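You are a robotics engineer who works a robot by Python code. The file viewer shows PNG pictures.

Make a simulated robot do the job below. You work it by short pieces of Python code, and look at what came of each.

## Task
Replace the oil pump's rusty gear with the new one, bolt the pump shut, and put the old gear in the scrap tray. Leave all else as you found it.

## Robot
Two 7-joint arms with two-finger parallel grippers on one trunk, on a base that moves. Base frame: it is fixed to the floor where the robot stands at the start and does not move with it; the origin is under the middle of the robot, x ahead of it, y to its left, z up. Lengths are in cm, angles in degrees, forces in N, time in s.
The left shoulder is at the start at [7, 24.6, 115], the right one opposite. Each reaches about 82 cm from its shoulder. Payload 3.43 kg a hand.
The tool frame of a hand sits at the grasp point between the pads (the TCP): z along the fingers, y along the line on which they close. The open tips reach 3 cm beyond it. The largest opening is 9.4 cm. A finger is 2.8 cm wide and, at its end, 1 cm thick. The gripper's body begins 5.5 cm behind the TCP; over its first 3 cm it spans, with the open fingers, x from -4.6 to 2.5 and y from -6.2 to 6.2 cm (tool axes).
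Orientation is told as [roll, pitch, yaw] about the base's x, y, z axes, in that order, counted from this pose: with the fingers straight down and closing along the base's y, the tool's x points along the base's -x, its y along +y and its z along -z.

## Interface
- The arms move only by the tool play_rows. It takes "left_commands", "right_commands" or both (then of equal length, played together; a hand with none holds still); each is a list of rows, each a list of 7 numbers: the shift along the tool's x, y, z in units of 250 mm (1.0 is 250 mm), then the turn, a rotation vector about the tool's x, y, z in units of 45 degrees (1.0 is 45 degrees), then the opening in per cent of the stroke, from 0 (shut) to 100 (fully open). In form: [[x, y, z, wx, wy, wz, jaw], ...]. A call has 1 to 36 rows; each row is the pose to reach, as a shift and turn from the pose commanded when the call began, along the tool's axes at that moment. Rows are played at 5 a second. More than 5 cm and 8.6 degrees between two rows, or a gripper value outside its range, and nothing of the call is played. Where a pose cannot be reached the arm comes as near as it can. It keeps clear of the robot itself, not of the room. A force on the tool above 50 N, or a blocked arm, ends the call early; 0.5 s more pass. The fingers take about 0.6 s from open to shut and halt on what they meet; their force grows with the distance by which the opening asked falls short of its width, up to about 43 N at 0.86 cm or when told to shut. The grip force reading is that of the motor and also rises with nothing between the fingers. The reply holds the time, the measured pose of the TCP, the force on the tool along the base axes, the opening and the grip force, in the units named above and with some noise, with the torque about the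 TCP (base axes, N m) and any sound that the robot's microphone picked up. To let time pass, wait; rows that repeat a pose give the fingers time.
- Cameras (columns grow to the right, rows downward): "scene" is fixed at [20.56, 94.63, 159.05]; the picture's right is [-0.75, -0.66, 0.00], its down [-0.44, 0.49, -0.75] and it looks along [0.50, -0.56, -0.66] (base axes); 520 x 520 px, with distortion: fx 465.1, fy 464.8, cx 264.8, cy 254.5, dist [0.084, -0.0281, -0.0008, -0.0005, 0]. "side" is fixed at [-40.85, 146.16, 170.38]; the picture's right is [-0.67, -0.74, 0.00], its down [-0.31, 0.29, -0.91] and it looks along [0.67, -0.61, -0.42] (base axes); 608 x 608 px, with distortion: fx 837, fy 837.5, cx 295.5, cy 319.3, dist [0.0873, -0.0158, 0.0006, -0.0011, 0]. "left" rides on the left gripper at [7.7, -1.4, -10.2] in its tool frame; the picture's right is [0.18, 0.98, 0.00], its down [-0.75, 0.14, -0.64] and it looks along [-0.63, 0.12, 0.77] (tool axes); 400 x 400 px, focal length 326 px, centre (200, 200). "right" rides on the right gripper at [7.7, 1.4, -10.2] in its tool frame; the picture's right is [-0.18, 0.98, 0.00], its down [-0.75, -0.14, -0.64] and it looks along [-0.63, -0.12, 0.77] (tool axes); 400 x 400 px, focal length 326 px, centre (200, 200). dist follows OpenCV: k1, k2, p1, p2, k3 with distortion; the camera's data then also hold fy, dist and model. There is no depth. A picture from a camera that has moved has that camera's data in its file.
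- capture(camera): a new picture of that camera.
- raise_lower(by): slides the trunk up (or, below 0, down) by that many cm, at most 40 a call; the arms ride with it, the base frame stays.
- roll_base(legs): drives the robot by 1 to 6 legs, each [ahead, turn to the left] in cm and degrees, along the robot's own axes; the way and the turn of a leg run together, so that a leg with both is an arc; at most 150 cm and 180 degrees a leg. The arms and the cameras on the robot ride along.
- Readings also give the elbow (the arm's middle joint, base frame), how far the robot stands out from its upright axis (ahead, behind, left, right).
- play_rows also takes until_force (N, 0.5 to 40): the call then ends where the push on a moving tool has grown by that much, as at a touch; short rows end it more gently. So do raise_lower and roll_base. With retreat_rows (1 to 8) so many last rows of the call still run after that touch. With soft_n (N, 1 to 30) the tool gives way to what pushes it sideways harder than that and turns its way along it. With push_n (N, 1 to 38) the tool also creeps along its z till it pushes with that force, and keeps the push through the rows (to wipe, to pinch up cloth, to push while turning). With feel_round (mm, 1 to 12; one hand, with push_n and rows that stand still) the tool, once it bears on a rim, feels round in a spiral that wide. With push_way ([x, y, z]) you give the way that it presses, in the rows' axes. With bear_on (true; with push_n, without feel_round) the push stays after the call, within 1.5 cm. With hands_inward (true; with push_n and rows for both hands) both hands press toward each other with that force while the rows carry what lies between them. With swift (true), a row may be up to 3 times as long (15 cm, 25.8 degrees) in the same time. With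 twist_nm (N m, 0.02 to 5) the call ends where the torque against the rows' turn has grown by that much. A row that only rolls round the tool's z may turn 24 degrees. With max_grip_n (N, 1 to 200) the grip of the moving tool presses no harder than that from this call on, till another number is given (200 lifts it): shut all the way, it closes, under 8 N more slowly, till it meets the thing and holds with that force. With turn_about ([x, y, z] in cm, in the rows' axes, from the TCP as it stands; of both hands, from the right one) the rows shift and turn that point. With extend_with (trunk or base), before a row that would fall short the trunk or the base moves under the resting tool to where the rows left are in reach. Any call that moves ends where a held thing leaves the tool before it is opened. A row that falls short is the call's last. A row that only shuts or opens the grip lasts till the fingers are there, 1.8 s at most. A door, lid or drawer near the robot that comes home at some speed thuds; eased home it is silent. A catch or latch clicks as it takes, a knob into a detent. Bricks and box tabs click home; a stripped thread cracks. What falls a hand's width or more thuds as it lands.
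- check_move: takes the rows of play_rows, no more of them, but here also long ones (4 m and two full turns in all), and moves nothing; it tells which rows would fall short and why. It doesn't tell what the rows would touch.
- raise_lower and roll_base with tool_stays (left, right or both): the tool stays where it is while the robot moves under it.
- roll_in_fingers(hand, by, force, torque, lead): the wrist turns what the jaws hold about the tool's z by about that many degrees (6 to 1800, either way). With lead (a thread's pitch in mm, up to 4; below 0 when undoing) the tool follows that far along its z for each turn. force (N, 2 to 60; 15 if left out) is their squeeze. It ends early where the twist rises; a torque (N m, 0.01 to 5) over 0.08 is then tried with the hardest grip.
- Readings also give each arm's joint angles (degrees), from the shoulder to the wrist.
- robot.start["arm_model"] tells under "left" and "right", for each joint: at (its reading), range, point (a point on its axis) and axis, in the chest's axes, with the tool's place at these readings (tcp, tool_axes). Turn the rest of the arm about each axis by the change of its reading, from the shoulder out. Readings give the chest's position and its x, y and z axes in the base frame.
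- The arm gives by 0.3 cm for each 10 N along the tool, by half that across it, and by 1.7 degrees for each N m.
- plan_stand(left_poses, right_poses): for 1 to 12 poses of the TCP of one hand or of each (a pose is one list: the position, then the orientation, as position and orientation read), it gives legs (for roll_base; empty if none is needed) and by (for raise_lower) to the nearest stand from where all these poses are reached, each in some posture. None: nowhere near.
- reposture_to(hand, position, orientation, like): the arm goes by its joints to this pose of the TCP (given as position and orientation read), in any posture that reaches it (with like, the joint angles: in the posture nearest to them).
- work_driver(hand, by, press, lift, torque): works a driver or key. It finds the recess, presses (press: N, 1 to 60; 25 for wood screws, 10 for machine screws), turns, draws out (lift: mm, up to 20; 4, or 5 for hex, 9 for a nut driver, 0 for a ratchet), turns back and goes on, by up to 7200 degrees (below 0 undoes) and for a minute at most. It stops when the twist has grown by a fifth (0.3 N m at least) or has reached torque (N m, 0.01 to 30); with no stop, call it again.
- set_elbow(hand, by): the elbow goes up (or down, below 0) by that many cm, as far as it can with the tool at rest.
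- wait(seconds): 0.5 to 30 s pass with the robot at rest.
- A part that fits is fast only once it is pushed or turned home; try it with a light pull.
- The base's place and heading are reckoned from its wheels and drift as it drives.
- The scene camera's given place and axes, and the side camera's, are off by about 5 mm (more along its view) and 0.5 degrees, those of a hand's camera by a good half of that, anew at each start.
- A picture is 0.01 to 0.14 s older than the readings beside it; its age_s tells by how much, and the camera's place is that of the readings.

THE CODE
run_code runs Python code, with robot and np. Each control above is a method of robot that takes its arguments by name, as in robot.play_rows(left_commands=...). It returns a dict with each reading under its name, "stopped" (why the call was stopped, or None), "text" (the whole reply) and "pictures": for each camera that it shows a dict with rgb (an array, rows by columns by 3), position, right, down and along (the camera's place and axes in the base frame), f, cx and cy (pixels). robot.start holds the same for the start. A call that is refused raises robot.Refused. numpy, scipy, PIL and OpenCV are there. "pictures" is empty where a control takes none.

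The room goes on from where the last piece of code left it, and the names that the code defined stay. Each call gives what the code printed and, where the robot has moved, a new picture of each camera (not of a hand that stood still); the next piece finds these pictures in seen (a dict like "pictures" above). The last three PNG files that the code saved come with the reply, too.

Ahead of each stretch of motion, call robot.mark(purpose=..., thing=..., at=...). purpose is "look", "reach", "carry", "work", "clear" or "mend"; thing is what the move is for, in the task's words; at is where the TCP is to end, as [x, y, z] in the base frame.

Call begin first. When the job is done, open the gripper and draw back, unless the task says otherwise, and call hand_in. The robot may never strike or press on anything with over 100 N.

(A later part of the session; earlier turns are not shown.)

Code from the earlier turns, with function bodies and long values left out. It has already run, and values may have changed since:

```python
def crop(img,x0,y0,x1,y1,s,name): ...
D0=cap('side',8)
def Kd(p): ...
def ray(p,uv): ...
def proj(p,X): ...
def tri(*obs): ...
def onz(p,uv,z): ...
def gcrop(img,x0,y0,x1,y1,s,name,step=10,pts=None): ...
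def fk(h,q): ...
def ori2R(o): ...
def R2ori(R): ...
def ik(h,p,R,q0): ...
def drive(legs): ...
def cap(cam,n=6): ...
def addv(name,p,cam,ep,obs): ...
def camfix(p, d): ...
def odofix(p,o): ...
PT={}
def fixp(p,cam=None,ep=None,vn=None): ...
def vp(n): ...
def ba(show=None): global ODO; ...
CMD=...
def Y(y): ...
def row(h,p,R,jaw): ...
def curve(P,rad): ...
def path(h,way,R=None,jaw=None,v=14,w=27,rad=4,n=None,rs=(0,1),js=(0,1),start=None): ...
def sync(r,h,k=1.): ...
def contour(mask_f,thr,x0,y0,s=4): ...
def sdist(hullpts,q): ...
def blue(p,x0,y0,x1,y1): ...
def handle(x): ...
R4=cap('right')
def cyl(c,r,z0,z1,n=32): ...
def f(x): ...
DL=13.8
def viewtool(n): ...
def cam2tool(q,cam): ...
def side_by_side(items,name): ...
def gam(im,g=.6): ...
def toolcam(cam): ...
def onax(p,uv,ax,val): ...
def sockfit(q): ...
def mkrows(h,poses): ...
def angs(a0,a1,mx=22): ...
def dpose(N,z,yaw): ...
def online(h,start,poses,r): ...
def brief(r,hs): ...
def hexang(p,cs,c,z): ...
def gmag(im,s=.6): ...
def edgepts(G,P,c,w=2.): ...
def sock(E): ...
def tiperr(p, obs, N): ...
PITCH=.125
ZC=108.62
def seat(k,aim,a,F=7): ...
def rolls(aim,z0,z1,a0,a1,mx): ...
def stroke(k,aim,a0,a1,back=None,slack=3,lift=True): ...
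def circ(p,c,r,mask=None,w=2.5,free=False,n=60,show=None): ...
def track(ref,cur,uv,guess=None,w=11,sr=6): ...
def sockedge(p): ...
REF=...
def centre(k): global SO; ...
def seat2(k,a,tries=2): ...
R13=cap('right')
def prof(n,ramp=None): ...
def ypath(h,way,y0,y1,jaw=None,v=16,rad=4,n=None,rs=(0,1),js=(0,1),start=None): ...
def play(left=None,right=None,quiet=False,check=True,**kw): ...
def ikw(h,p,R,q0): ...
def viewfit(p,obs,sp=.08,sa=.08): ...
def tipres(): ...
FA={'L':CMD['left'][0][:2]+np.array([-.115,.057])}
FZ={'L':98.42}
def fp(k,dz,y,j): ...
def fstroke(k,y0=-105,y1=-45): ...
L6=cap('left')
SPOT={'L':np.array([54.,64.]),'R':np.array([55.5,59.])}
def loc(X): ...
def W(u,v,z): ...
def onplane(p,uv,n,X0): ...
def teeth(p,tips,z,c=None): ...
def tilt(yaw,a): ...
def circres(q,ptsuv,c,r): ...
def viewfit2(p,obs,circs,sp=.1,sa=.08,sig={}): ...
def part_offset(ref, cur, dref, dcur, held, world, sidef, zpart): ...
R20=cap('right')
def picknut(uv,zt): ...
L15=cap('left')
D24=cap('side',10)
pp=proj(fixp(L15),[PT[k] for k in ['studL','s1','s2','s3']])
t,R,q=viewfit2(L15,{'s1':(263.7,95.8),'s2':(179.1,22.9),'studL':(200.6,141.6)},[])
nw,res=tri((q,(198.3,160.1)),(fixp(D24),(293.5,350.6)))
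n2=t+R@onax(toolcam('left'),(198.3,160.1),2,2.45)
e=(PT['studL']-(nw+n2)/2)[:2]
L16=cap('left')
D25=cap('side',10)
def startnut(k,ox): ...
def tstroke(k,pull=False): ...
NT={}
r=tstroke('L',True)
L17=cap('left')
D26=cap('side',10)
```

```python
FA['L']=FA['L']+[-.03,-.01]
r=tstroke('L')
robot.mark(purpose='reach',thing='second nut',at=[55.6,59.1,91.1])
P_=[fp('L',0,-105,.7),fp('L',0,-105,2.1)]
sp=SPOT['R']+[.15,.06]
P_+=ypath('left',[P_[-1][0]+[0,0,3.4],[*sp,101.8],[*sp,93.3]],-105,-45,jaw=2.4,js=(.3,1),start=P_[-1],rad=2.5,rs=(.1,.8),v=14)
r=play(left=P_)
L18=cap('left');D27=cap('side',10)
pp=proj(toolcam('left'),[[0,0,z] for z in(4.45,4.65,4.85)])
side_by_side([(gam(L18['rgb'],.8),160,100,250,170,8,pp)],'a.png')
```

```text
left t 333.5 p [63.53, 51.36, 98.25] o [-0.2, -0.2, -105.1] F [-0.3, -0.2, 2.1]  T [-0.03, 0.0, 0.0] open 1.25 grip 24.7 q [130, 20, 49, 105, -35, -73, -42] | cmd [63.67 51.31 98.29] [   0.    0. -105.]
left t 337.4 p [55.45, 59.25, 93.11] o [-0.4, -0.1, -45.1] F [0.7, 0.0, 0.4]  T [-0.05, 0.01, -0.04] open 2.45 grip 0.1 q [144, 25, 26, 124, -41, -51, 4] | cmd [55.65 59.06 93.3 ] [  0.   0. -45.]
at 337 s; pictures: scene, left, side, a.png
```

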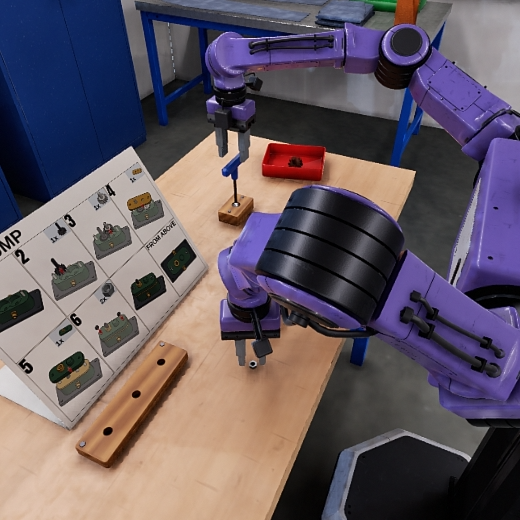

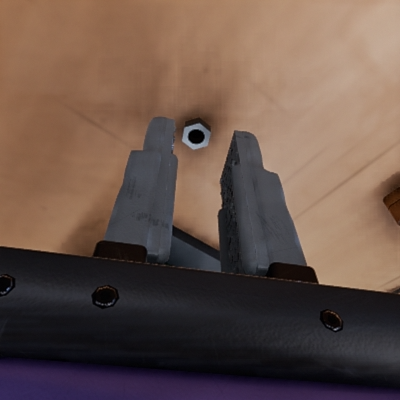

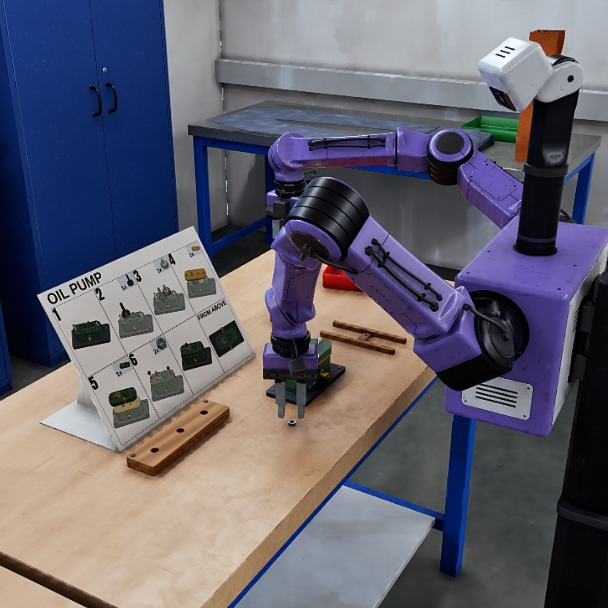

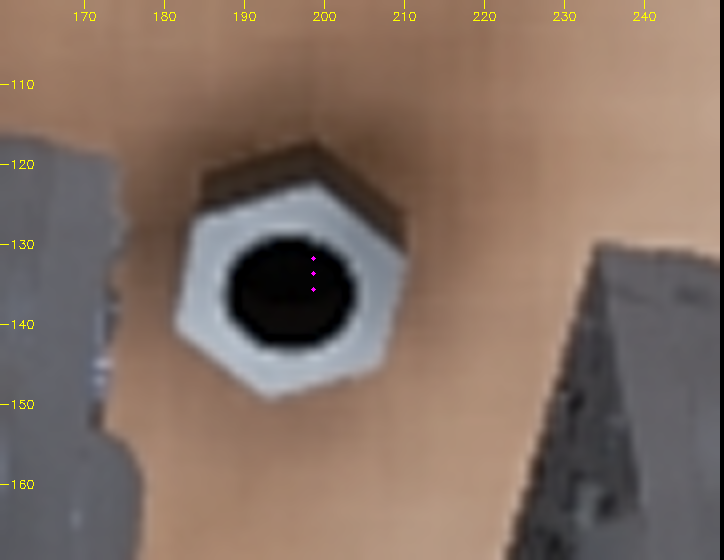

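```python
r=picknut((195.8,136),4.55)
if r and abs(r['left_opening']-1.24)<.1:
    FA['R']=PT['nutR'][:2]+(FA['L']-PT['nutL'][:2])+[-.05,.04]
    robot.mark(purpose='carry',thing='second nut onto the right stud',at=np.r_[FA['R'],98.4].round(2).tolist())
    p=CMD['left'][0].copy()
    r=play(left=ypath('left',[p+[0,0,11.5],[*FA['R'],102.8],[*FA['R'],99.9]],-45,-45,rad=3.5,v=16))
L19=cap('left');D28=cap('side',10)
pp=proj(fixp(L19),[PT[k] for k in ['studR','shaft','boss','s3']]);print(pp)
side_by_side([(gam(L19['rgb'],.7),100,0,370,190,5,pp)],'a.png')
side_by_side([(gam(L19['rgb'],.7),170,115,230,180,12,pp),(gam(D28['rgb']),303,315,336,352,20)],'b.png')
```

```text
[-0.1  -0.12  4.55]
left t 339.8 p [55.5, 58.87, 91.01] o [-0.2, -0.1, -45.1] F [0.3, 0.1, 0.6]  T [0.04, 0.0, -0.02] open 2.45 grip 0.1 q [141, 23, 25, 123, -44, -47, 5] | cmd [55.63 58.91 91.01] [  0.   0. -45.]
   >> ["stopped in row 10 (left hand): the force on the tool changed by as much as was asked; the commanded pose now lies on the row's line, as far along as the tool got"]
left t 340.9 p [55.43, 58.96, 90.99] o [-0.2, -0.1, -45.1] F [0.3, 0.5, -0.2] [-0.25, 0.03, 0.04] T [0.03, 0.0, 0.04] open 1.22 grip 24.8 q [141, 23, 25, 123, -44, -47, 5] | cmd [55.63 58.91 91.13] [  0.   0. -45.]
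left t 344.5 p [66.37, 41.69, 99.98] o [-0.2, -0.1, -45.1] F [-0.1, 0.8, 0.5]  T [0.0, -0.01, -0.04] open 1.22 grip 24.6 q [137, -3, 46, 93, -14, -67, 11] | cmd [66.64 41.63 99.9 ] [  0.   0. -45.]
[[205.1417894  137.46141154]
 [339.59371201  33.91715057]
 [254.28350515  95.47442624]
 [139.29739071  84.92847499]]
at 345 s; pictures: scene, left, side, a.png, b.png
```

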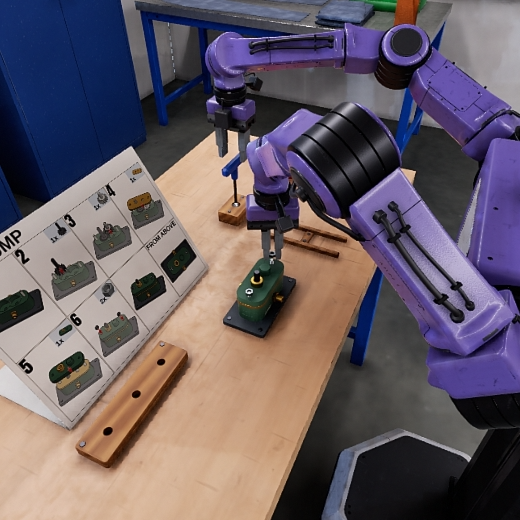

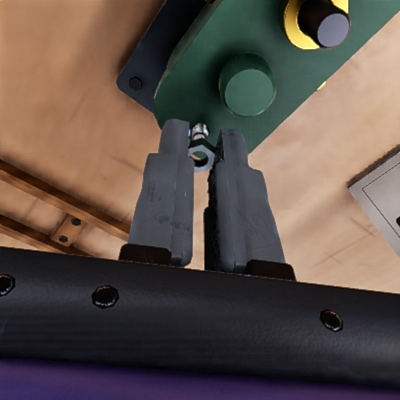

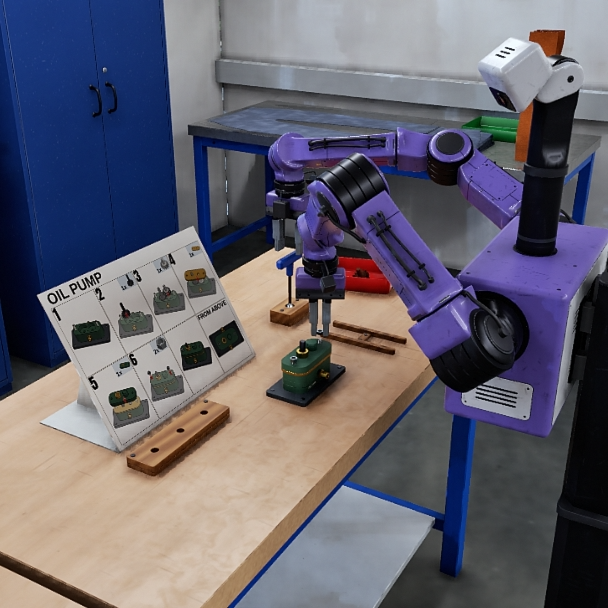

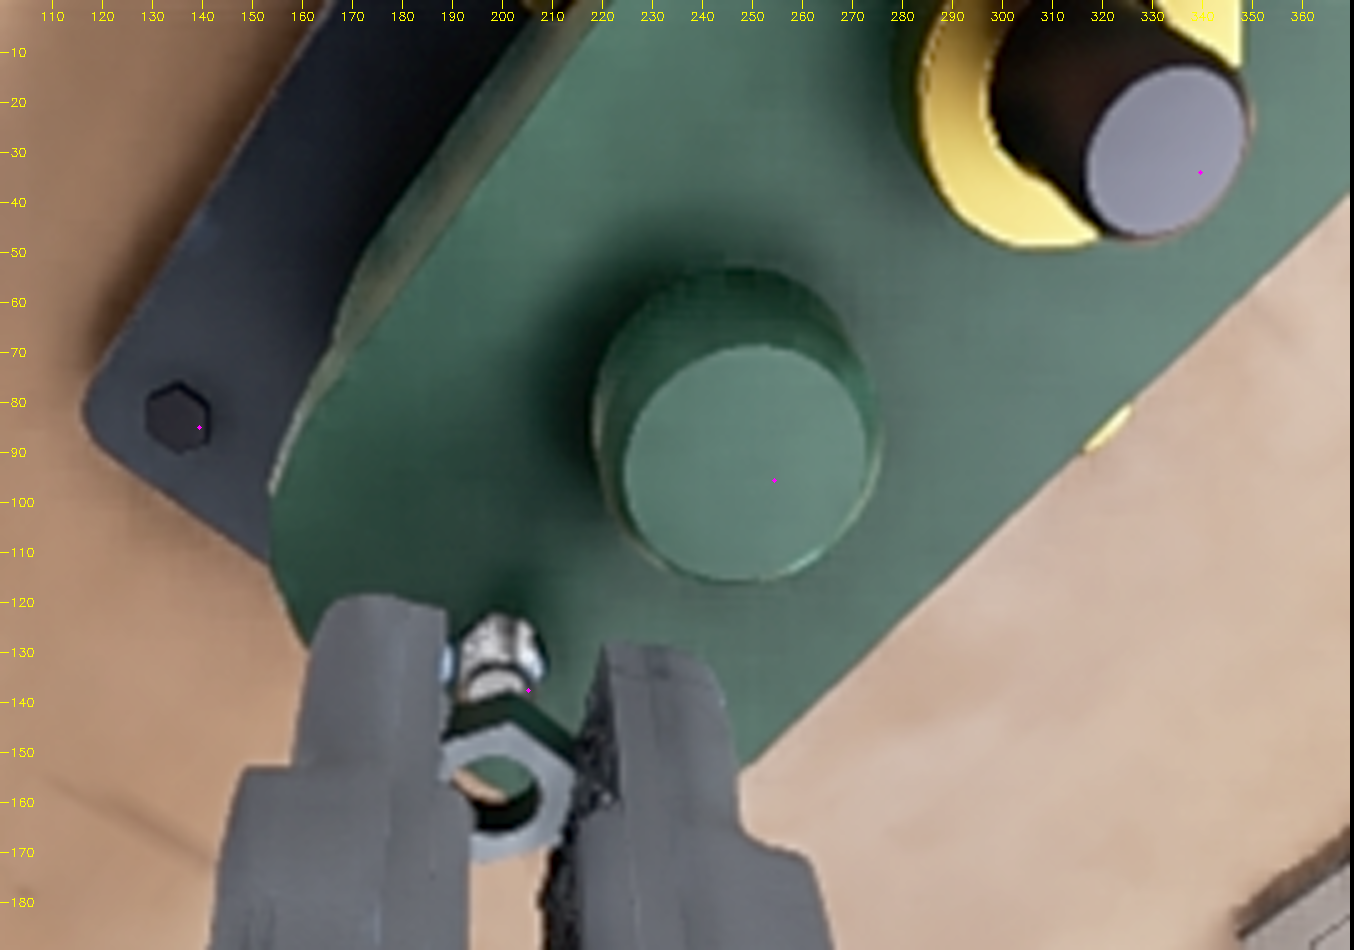

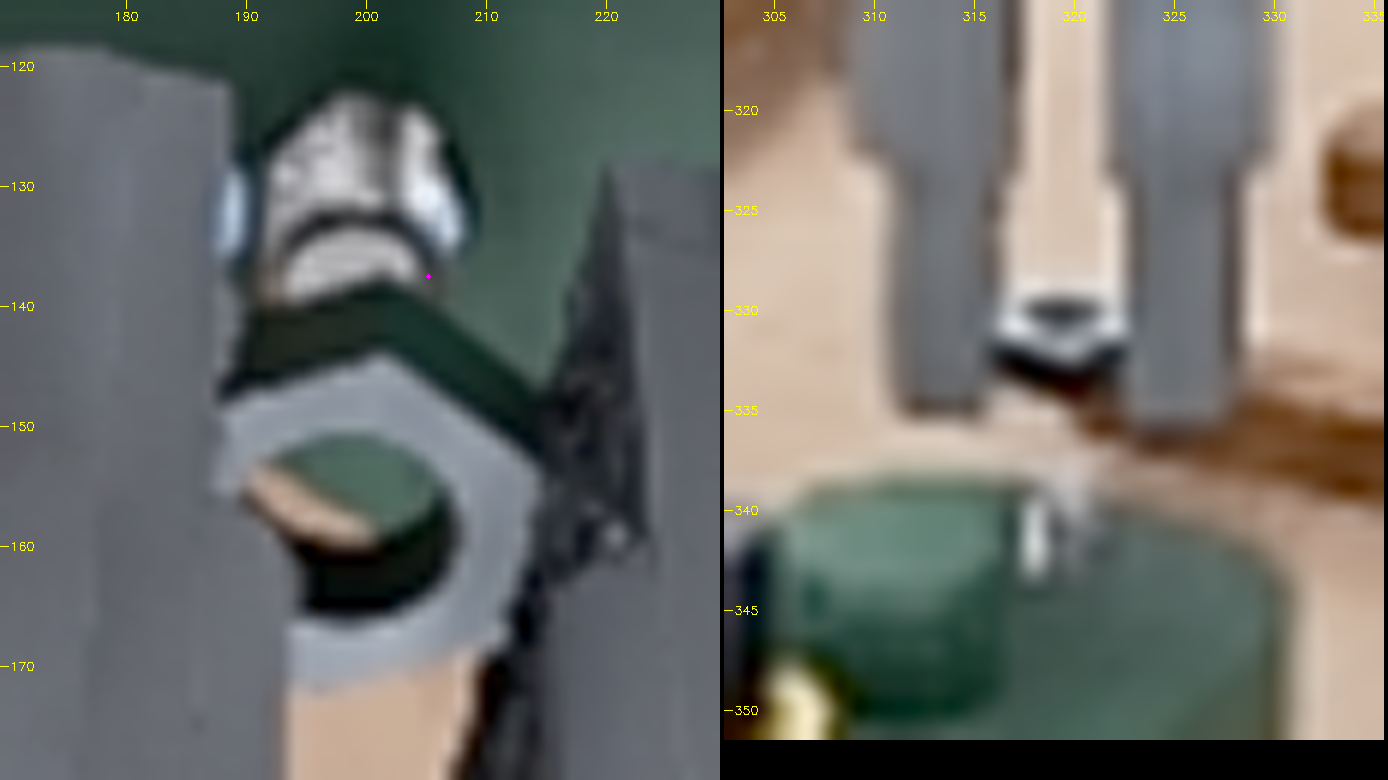

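```python
PT['sR']=np.array([66.58,41.645,95.48])
t,R,q=viewfit2(L19,{'s3':(135.2,83.5),'shaft':(332.6,30),'boss':(248.4,93),'sR':(198.8,139)},[],sp=.2,sig={'shaft':1.5,'boss':1.2})
nw,res=tri((q,(198.5,158.2)),(fixp(D28),(319.3,330.1)));print('tool',t.round(2),'nut',nw,res,'in tool',(R.T@(nw-t)).round(2))
n2=t+R@onax(toolcam('left'),(198.5,158.2),2,2.45);print(n2.round(2))
e=(PT['sR']-(nw+n2)/2)[:2];print(e);ox=(R.T@((nw+n2)/2-t))[0]
if np.linalg.norm(e)<.25:
    FA['R']=CMD['left'][0][:2]+e
    r=play(left=[(np.r_[FA['R'],z],Y(-45),.7) for z in [99.7,99.45,99.2,99.0,98.85,98.7,98.55,98.4,98.25,98.1,97.95]],until_force=4)
L20=cap('left');D29=cap('side',10)
side_by_side([(gam(L20['rgb'],.7),170,115,230,180,11),(gam(D29['rgb']),303,315,336,352,18)],'b.png')
```

```text
fit [ 1.3  0.3  0.4  0.  -0.   0.  -0.4  0.  -0.   0.5  0.1  0.3  0.4 -0.3]
tool [66.52 41.68 99.74] nut [66.44 41.73 97.46] [0.01 0.01] in tool [ 0.09 -0.02  2.28]
[66.52 41.67 97.29]
[ 0.09827467 -0.05414103]
left t 347.2 p [66.62, 41.57, 98.38] o [-0.2, -0.1, -45.1] F [-0.4, -0.6, 1.8]  T [0.05, 0.02, -0.03] open 1.22 grip 24.7 q [136, -4, 45, 92, -15, -65, 11] | cmd [66.74 41.58 98.38] [  0.   0. -45.]
   >> ["stopped in row 11 (left hand): the force on the tool changed by as much as was asked; the commanded pose now lies on the row's line, as far along as the tool got"]
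at 347 s; pictures: scene, left, side, b.png
```

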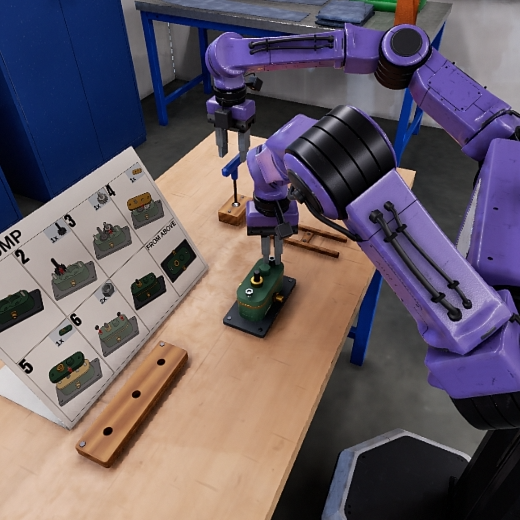

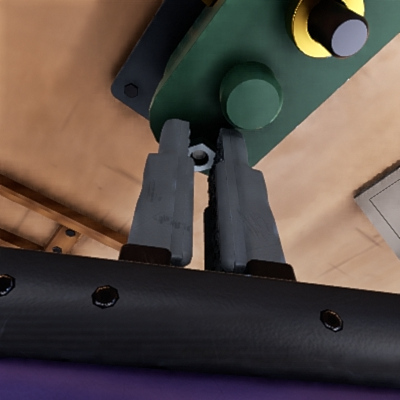

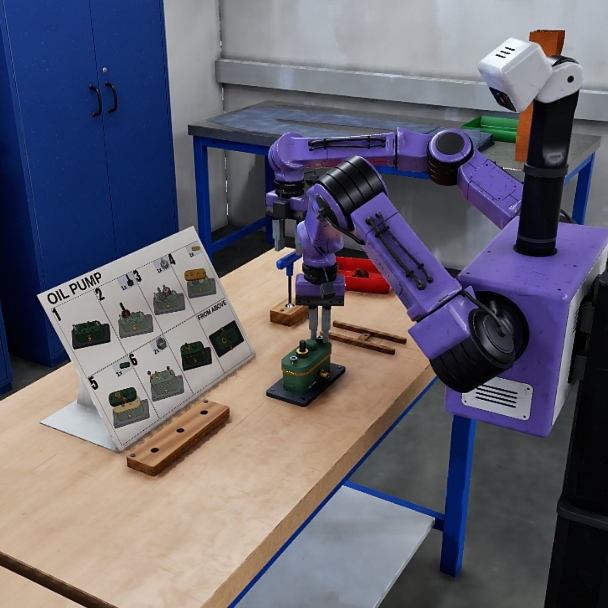

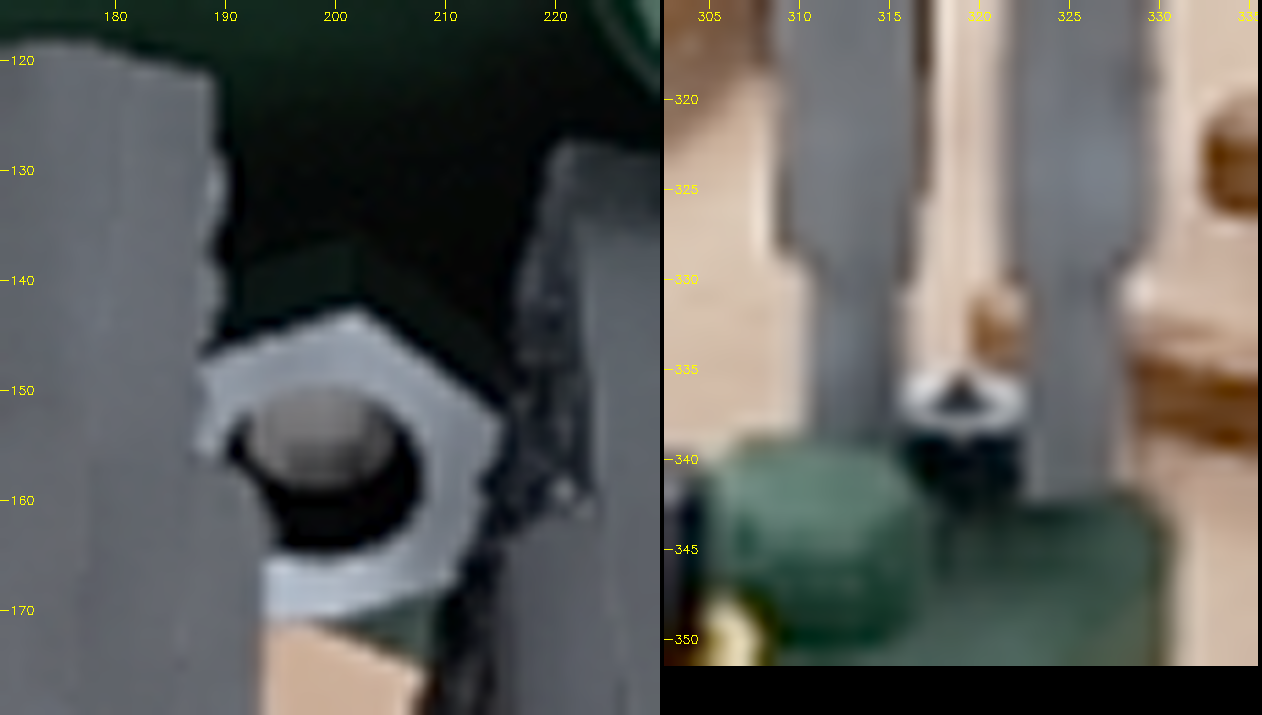

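```python
robot.mark(purpose='work',thing='right nut: start it on its thread',at=np.r_[FA['R'],98.3].round(2).tolist())
r=startnut('R',.08)
r=tstroke('R');r=tstroke('R',True)
L21=cap('left');D30=cap('side',10)
side_by_side([(gam(L21['rgb'],.6),170,115,230,180,11),(gam(D30['rgb']),303,315,336,352,18)],'b.png')
```

```text
left t 349.0 p [66.6, 41.56, 98.35] o [0.0, 0.0, -105.1] F [1.2, 1.9, 4.6] [0.93, 1.05, 5.16] T [-0.03, -0.08, 0.02] open 1.22 grip 24.9 q [126, 4, 56, 93, -30, -74, -36] | cmd [66.66 41.55 98.24] [   0.    0. -105.]
left t 352.4 p [66.45, 41.62, 98.34] o [0.0, 0.0, -105.1] F [1.4, 2.3, 1.8]  T [-0.01, -0.03, 0.04] open 1.22 grip 25.0 q [126, 4, 55, 93, -30, -74, -37] | cmd [66.68 41.63 98.23] [   0.    0. -105.]
left t 356.0 p [66.46, 41.61, 98.31] o [-0.2, -0.3, -105.4] F [-1.6, -0.3, -4.4] [-0.36, -0.14, -4.33] T [-0.02, 0.01, -0.01] open 1.22 grip 24.7 q [126, 4, 56, 92, -30, -75, -36] | cmd [66.68 41.63 98.51] [   0.    0. -105.]
at 356 s; pictures: scene, left, side, b.png
```

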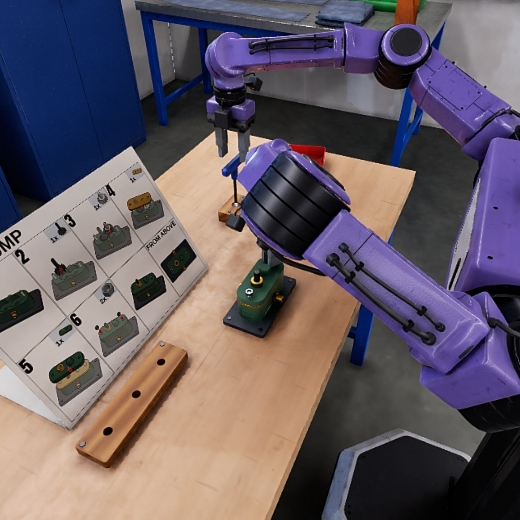

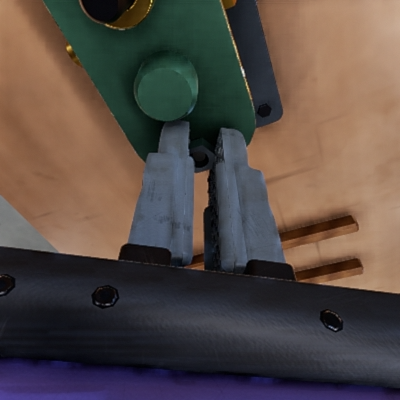

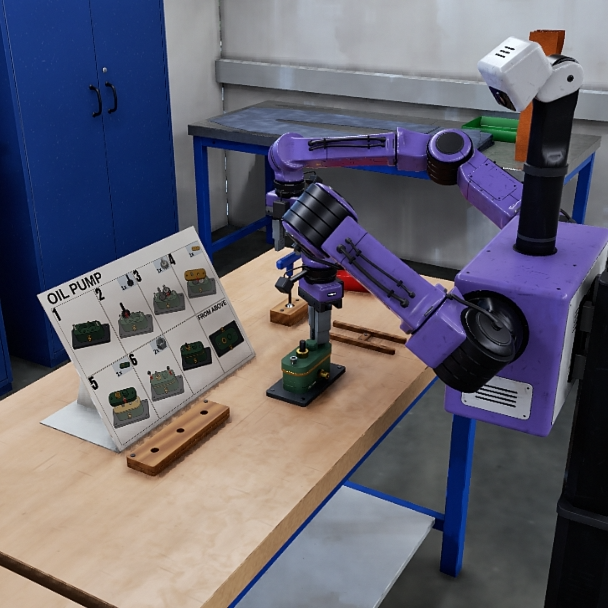

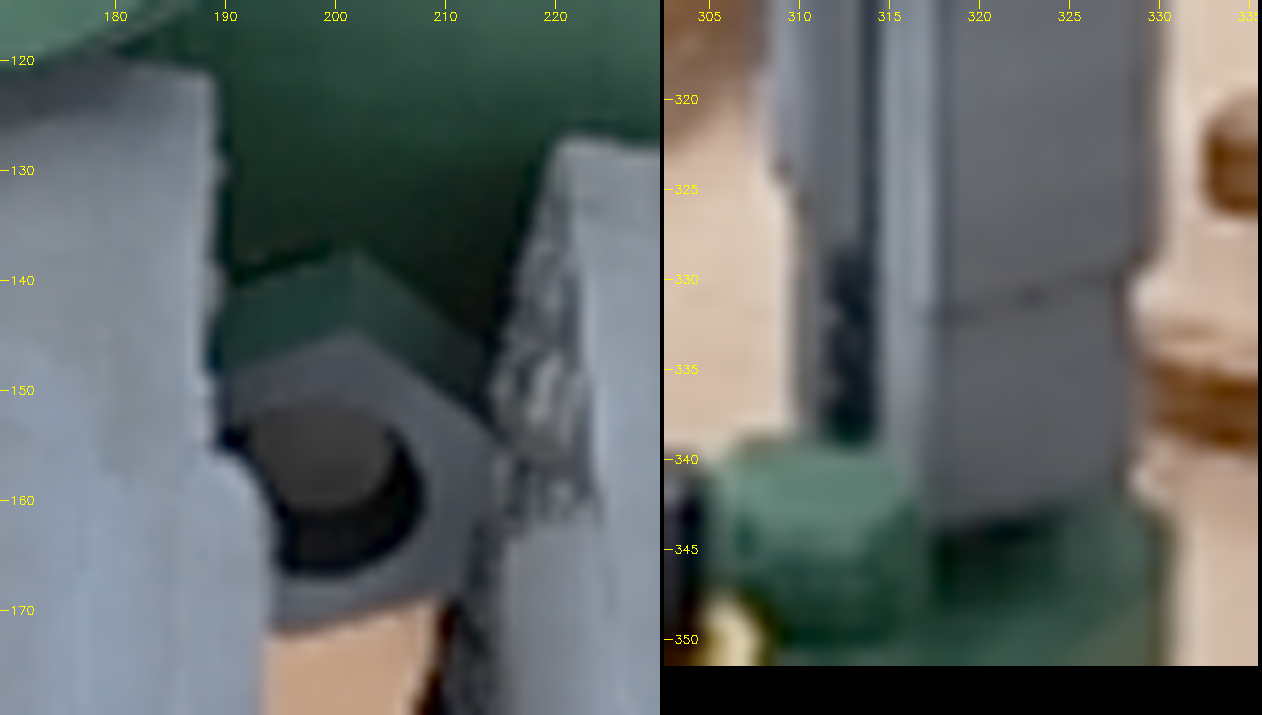

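```python
A=np.array([onz(vp('R3'),u,103.3) for u in[(179,34.2),(208.3,178.3)]]);print(A.mean(0))
t,R,q=viewfit2(R20,{'ds2':(184,5.3)},[([(207.3,53),(203,42.3),(205,62)],PT['dhole'],1.07)])
B=np.array([onz(q,u,103.3) for u in[(174.3,44),(207,197.7)]]);d=B[1]-B[0];print(B.mean(0),np.degrees(np.arctan2(d[1],d[0])),np.linalg.norm(d),np.linalg.norm(A[1]-A[0]),'tool',t.round(2),R2ori(R).round(2),PT['dhole'])
hc=PT['dhole'][:2]+(B.mean(0)-A.mean(0))[:2];print('handle centre',hc)
CMD['right'][0]=t.copy()
G2=np.r_[(hc+PT['dhole'][:2])/2,102.4]
robot.mark(purpose='reach',thing='nut driver (the left hand lets go of the right nut)',at=G2.round(2).tolist())
PL=[fp('R',0,-105,.7),fp('R',0,-105,2.1),fp('R',0,-105,2.1)]
PL+=ypath('left',[PL[-1][0]+[0,0,5.5],[53,74,106]],-105,-60,jaw=9.4,js=(.25,1),start=PL[-1],rad=2.5,rs=(.15,1),v=20)
PR=path('right',[G2],Y(107),jaw=3.2,n=len(PL)-5);PR+=[PR[-1]]+[(G2,Y(107),0)]*4
r=play(left=PL,right=PR)
R21=cap('right');D31=cap('side',10)
side_by_side([(R4['rgb'],130,0,260,150,6),(R21['rgb'],130,0,260,150,6)],'a.png')
side_by_side([(gam(d['rgb']),283,325,330,372,14) for d in [D0,D31]],'b.png')
```

```text
[ 90.51511452  28.34993568 103.3       ]
 fit [ 0.4 -0.1  0.3  0.   0.2  0.  -0.   0.7 -0.8 -0.2  1. ]
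[ 90.49924221  28.32942184 103.3       ] 106.65335301373194 8.44776488044965 8.450543766631377 tool [ 90.43  28.18 107.29] [  0.23  -0.33 107.09] [90.55779002 28.21401129 90.84482416]
handle centre [90.54191771 28.19349746]
left t 359.9 p [52.94, 74.09, 105.96] o [-0.2, 0.0, -60.5] F [0.1, 1.0, -0.7]  T [-0.01, -0.02, -0.02] open 9.22 grip 0.1 q [161, 60, 25, 116, -33, -97, -15] | cmd [ 53.  74. 106.] [  0.   0. -60.]
right t 359.9 p [90.54, 28.27, 102.41] o [0.4, -0.4, 107.1] F [-0.2, 0.0, -0.1]  T [0.0, -0.04, 0.0] open 2.15 grip 42.2 q [116, 25, 50, 60, -25, -96, -36] | cmd [ 90.55  28.2  102.4 ] [  0.   0. 107.]
at 360 s; pictures: scene, right, left, side, a.png, b.png
```

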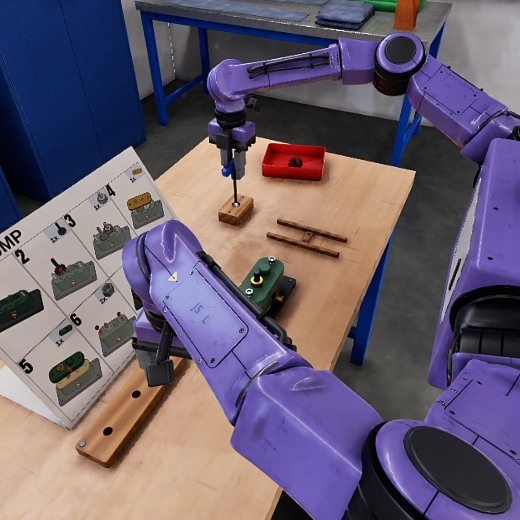

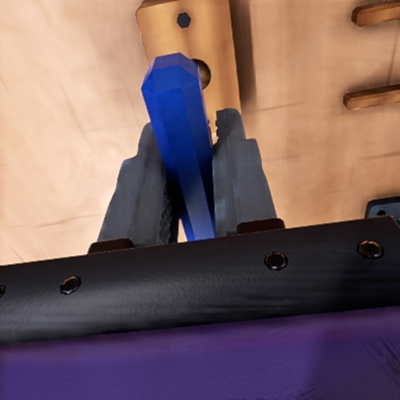

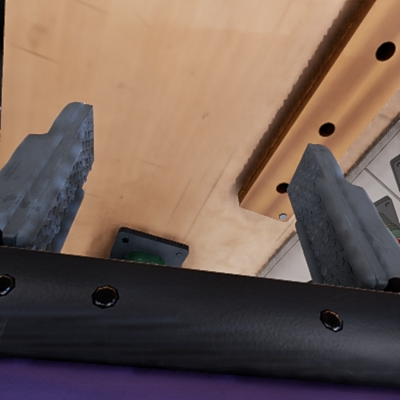

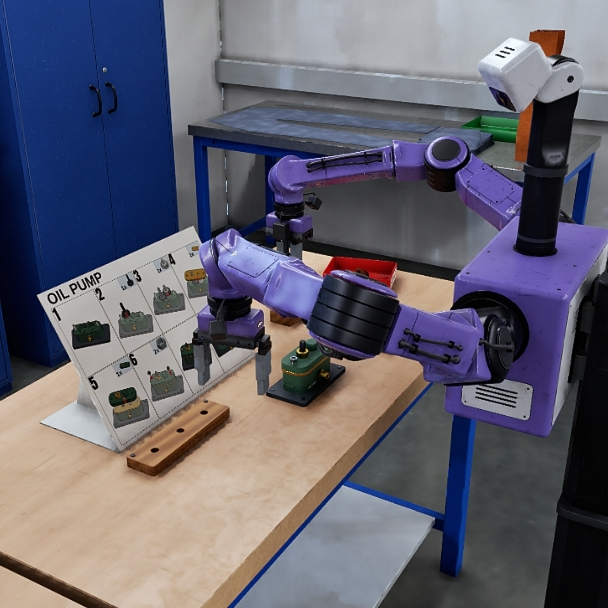

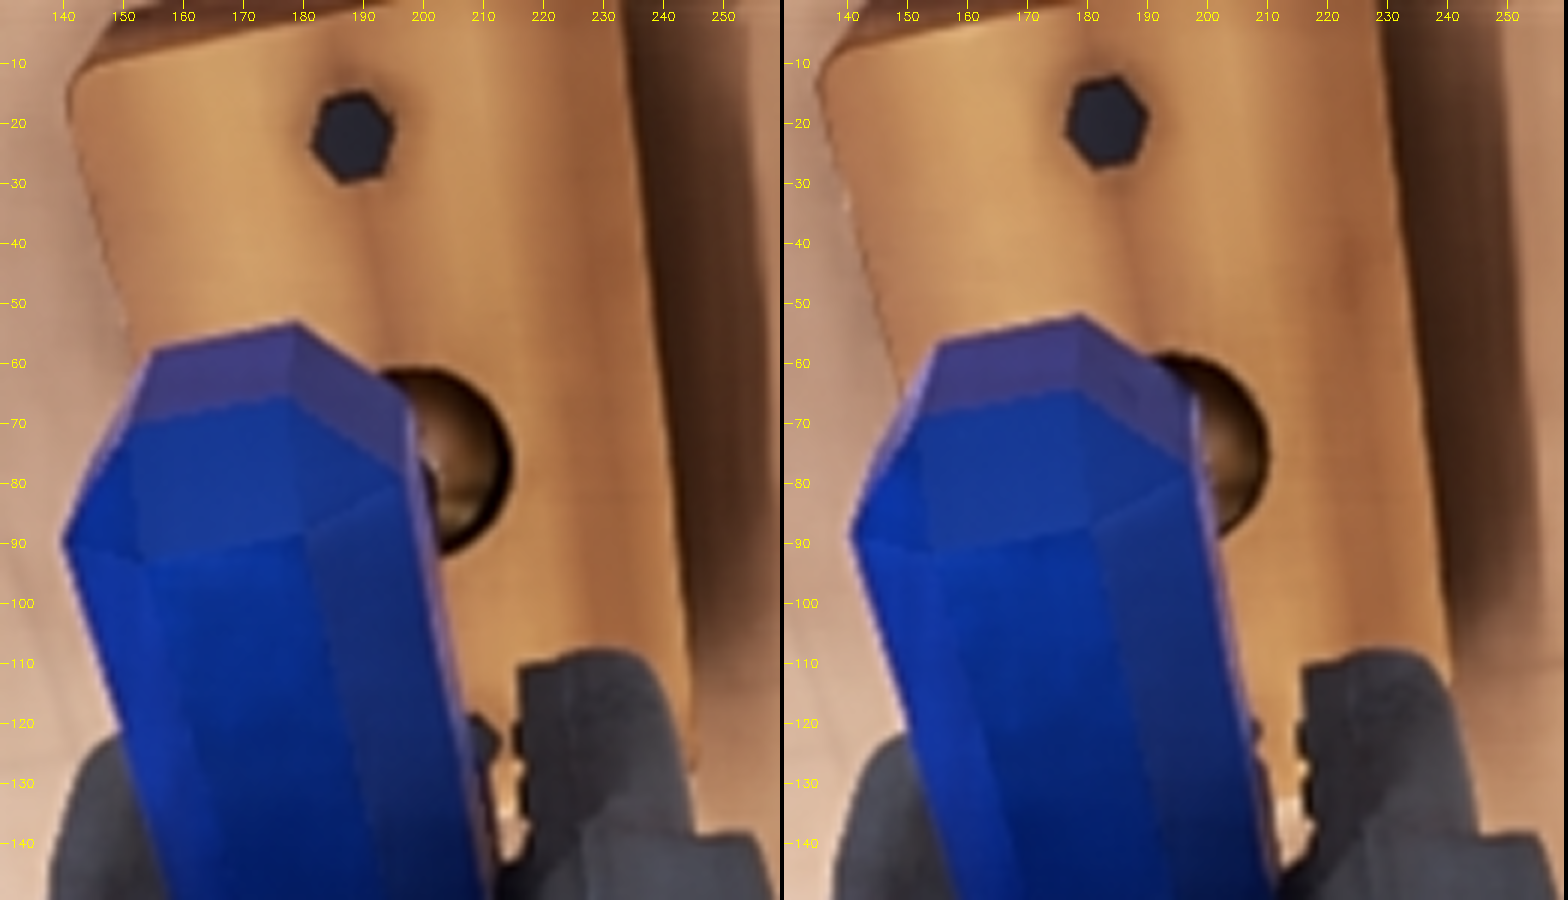

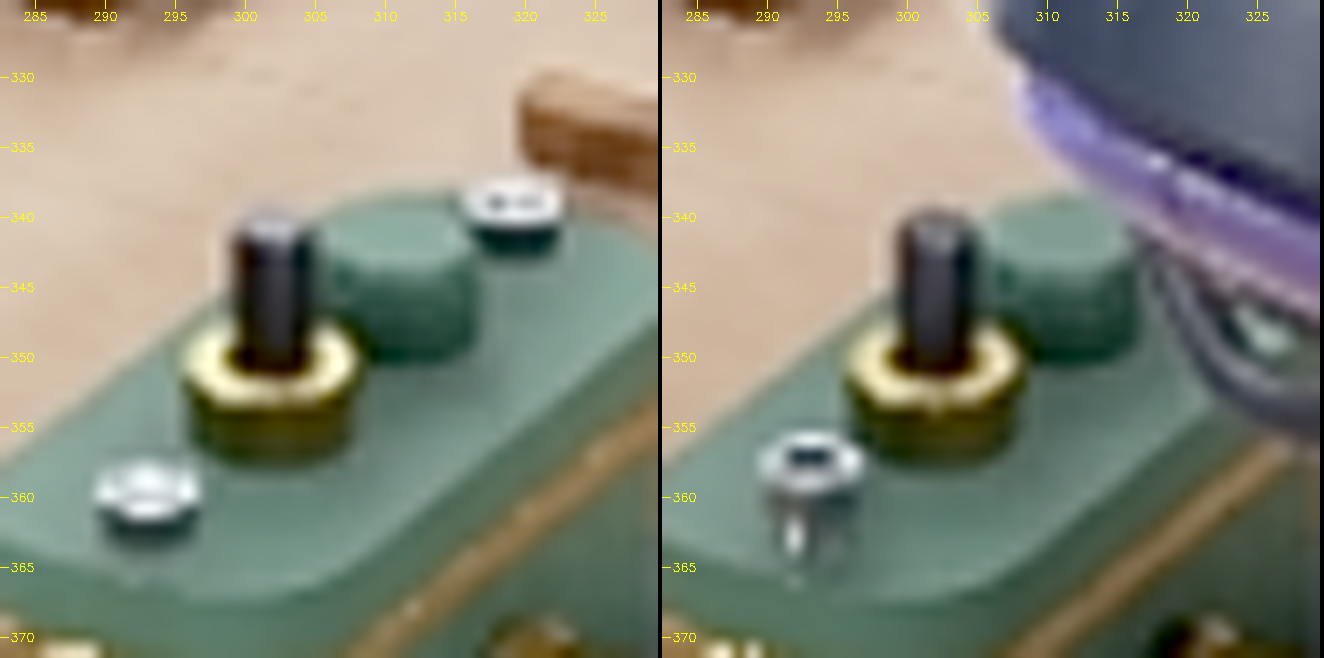

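```python
R13ref=R13;SO13=np.array([-.104,-.086,DL])
SO=np.array([.1,-.17,DL])
RISE={'L':.465,'R':.46}
robot.mark(purpose='carry',thing='nut driver to the right nut',at=[66.6,41.6,110.2])
p0=CMD['right'][0].copy()
CMD['right'][1]=ori2R([.15,-.27,107])
P_=[(p0+[0,0,z],CMD['right'][1],0) for z in(.3,1,2.2,3.8,5.8)]
tg=dpose(PT['nutR'],ZC+.65+.46+.5,285)[0]
C,L=curve([P_[-1][0],p0+[0,0,9.8],tg+[0,0,2],tg],3);A=angs(107,285,8.4);n=len(A)
w=np.minimum(1,np.arange(n,0,-1)/6);s=np.cumsum(w)/w.sum()
P_+=[(np.array([np.interp(x*L[-1],L,C[:,k]) for k in range(3)]),Y(a),0) for x,a in zip(s,A)]
r=play(right=P_)
R22=cap('right',8);S22=cap('scene',10)
pp=proj(fixp(R22),[PT[k] for k in ['nutR','boss','s4']]);print(pp)
side_by_side([(gam(R13ref['rgb']),160,0,260,95,8),(gam(R22['rgb']),160,0,260,95,8,pp)],'a.png')
gcrop(S22['rgb'],250,225,295,285,14,'b.png',step=5)
```

```text
right t 366.0 p [66.81, 41.54, 110.29] o [-0.3, 0.1, -74.9] F [-0.4, -1.1, -1.8]  T [-0.02, -0.02, 0.0] open 2.15 grip 42.7 q [106, 24, 95, 96, -31, -124, -150] | cmd [ 66.77  41.58 110.23] [  0.   0. -75.]
[[194.16829048  60.11160187]
 [182.73112403  13.77743857]
 [236.78285552  54.92147588]]
at 366 s; pictures: scene, right, side, a.png, b.png
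```

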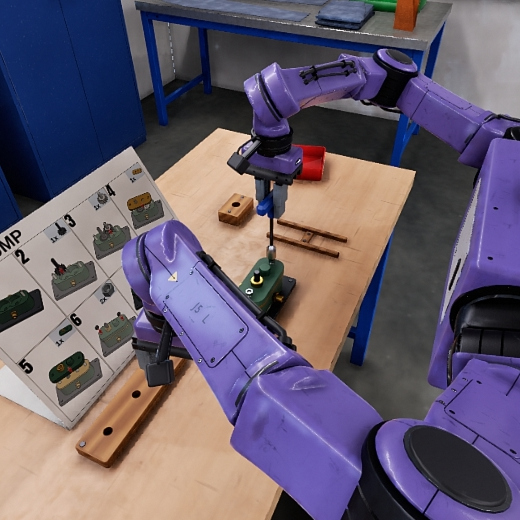

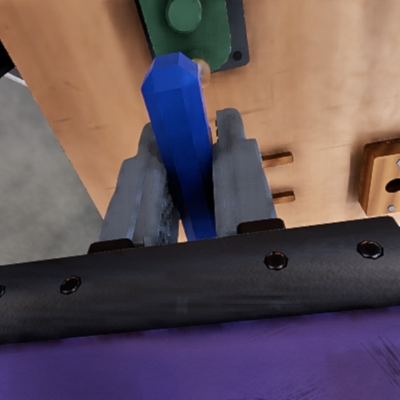

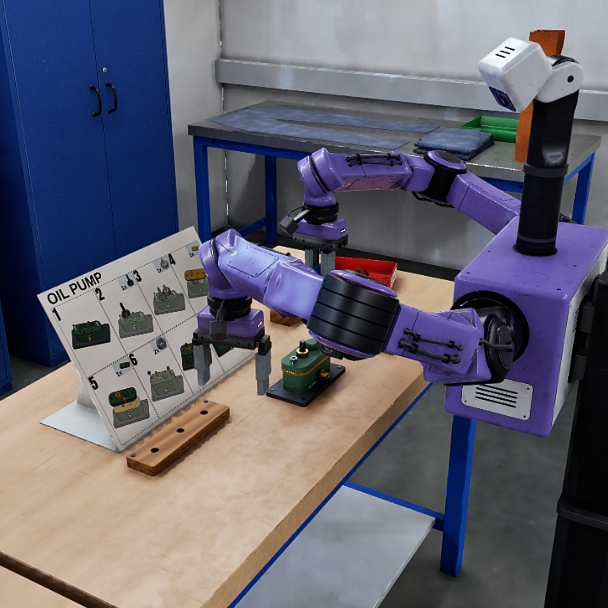

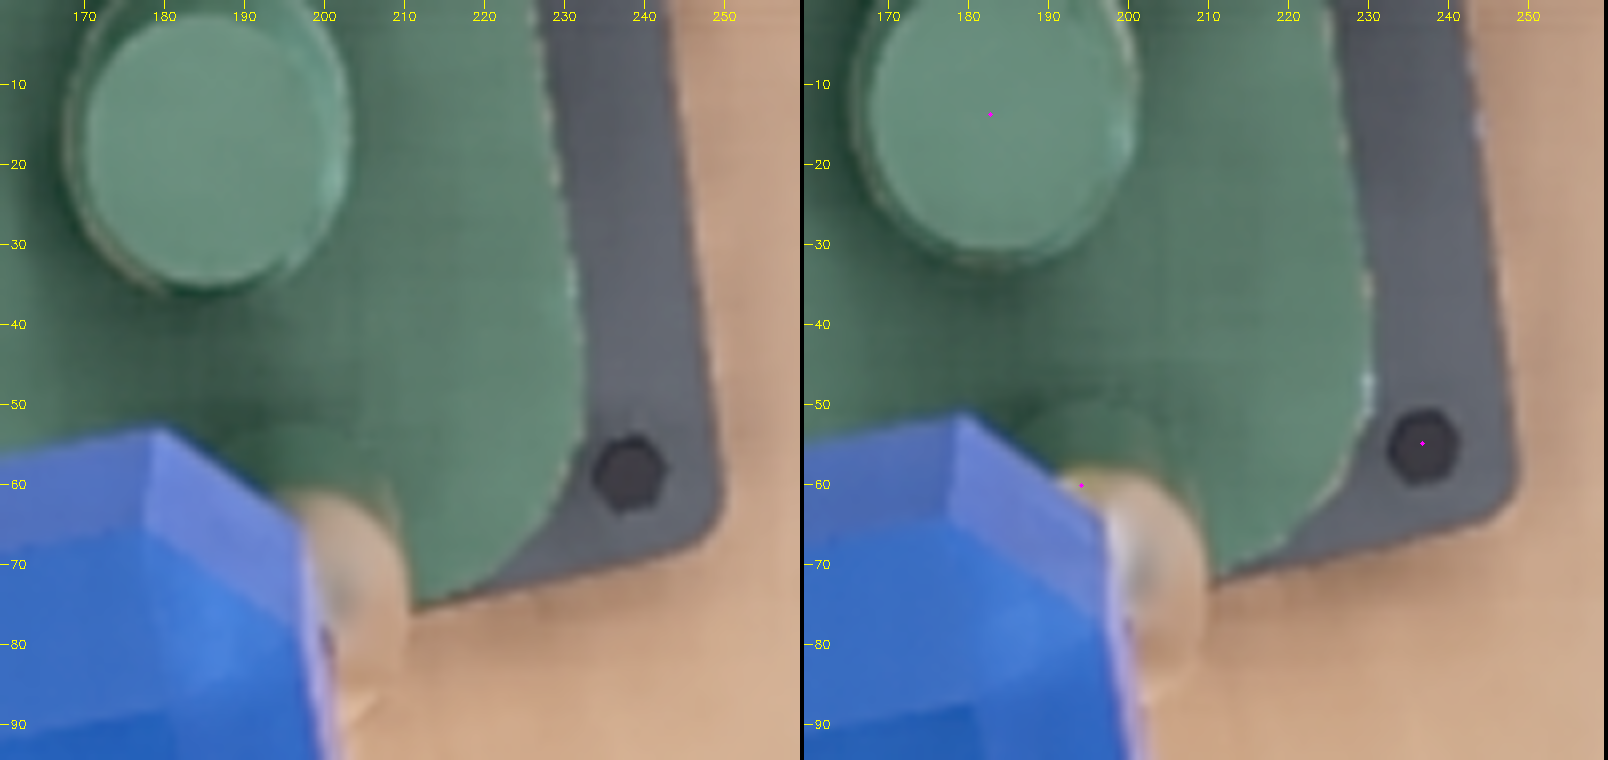

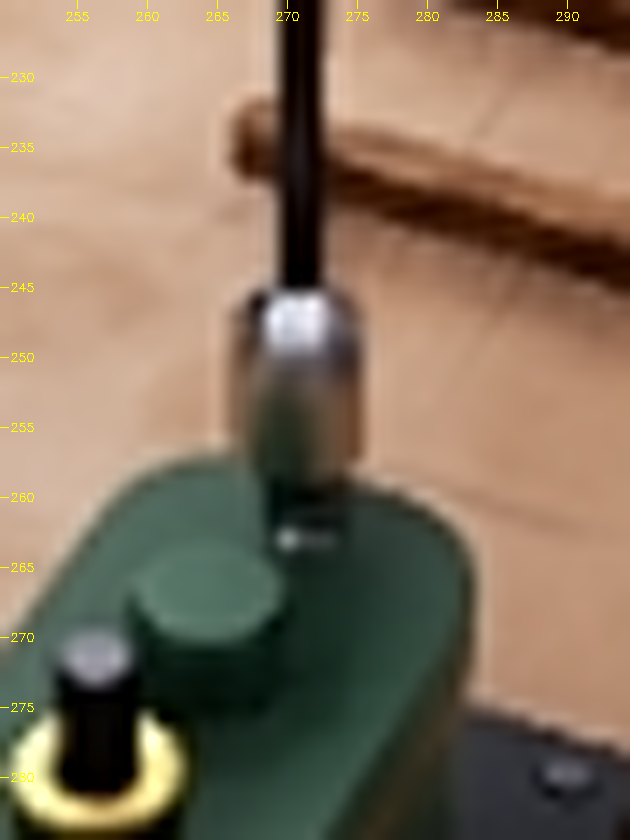

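```python
uv,sc=track(R13ref,R22,np.array([203.,64]),w=6,sr=5);tc=toolcam('right')
SO=onax(tc,proj(tc,SO13)[0]+(uv-[203,64])*1.05,2,DL);print(uv,sc,SO,sockedge(R22)[:2],sockedge(R13ref)[:2])
REF['R']=dict(p=R22,so=SO.copy(),f={'boss':((183.3,13.9),17),'s4':((236.8,55.2),7)},N='nutR',st=np.array([203.,61]))
def centre(k):
    global SO,PIC
    ref=REF[k];p=PIC=cap('right',4);tc=toolcam('right')
    uv,sc=track(ref['p'],p,ref['st'],w=6,sr=5)
    if sc>.9:SO=onax(tc,proj(tc,ref['so'])[0]+(uv-ref['st'])*1.05,2,DL)
    obs={}
    for n,(q,w) in ref['f'].items():
        o,s_=track(ref['p'],p,np.array(q),proj(fixp(p),PT[n])[0],w=w)
        if s_>.75:obs[n]=o
    t,R,_=viewfit(p,obs,.1,.08);e=PT[ref['N']]-(t+R@SO);c=CMD['right'];print('  centre e',e.round(3),'so',SO.round(3),round(sc,2),{k:v.round(1).tolist() for k,v in obs.items()});e[2]=0
    return c[0]+c[1]@SO+e
def stroke(k,aim,a0,a1,back=None,slack=3,lift=True,**kw):
    sg=np.sign(a1-a0);r0=RISE[k];r1=r0+(a1-a0)/360*PITCH
    P_=[dpose(aim,ZC+.1+r0,a0+sg*6)]+rolls(aim,ZC+.1+r0,ZC+.1+r1,a0+sg*6,a1+sg*slack,21)
    r=play(right=P_,quiet=True,**kw)
    if r['stopped']:return r
    top=ZC+.65+r1+.45;print('  turned',r['right_position'],r['right_orientation'],r['right_ft_force'],r['right_wrist_torque']);RISE[k]=r1
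    P_=[dpose(aim,ZC+.1+r1+.15,a1),dpose(aim,top-.15,a1),dpose(aim,top,a1)]
    if back is not None:P_+=rolls(aim,top,top,a1,back,23.5)
    return play(right=P_,quiet=True)
NS=0
a_=seat2('R',285)
if a_ is not None:
    robot.mark(purpose='work',thing='right nut: run it down with the nut driver',at=[66.6,41.6,108.8])
    AIMR=a_;r=stroke('R',AIMR,285,45,285,twist_nm=.25);NS+=1
R23=cap('right');S23=cap('scene',8)
side_by_side([(gam(R23['rgb']),160,0,260,95,8),(S23['rgb'],250,225,295,280,14)],'a.png')
```

```text
[202.  61.] 0.9377580285072327 [ 0.12689569 -0.11843699 13.8       ] (array([ 0.06078686, -0.05658176, 13.8       ]), np.float64(0.09844630286338156)) (array([ 0.08848057, -0.18750303, 13.8       ]), np.float64(0.11060119035050119))
  centre e [-0.014 -0.148 -1.241] so [ 0.127 -0.118 13.8  ] 1.0 {'boss': [183.2, 14.0], 's4': [236.8, 55.2]}
right t 367.7 p [66.7, 41.5, 109.84] o [-0.3, 0.0, -75.0] F [0.0, 0.1, 0.4]  T [0.01, -0.01, 0.0] open 2.15 grip 43.4 q [106, 25, 94, 96, -32, -123, -150] | cmd [ 66.75  41.43 109.84] [  0.   0. -75.]
   >> ["stopped in row 5 (right hand): the force on the tool changed by as much as was asked; the commanded pose now lies on the row's line, as far along as the tool got"]
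seat False [66.7, 41.5, 109.84] [-0.3, 0.0, -75.0] [0.0, 0.1, 0.4] rise 0.46
  centre e [-0.063  0.064 -0.662] so [ 0.11  -0.106 13.8  ] 0.99 {'boss': [182.4, 12.6], 's4': [237.2, 54.4]}
seat True [66.77, 41.48, 109.18] [-0.3, 0.1, -75.0] [-0.4, -0.5, -2.5] rise 0.46
  turned [66.54, 41.71, 108.96] [0.1, -0.3, 42.0] [0.5, -0.5, -2.3] [0.04, -0.09, 0.01]
at 376 s; pictures: scene, right, side, a.png
```

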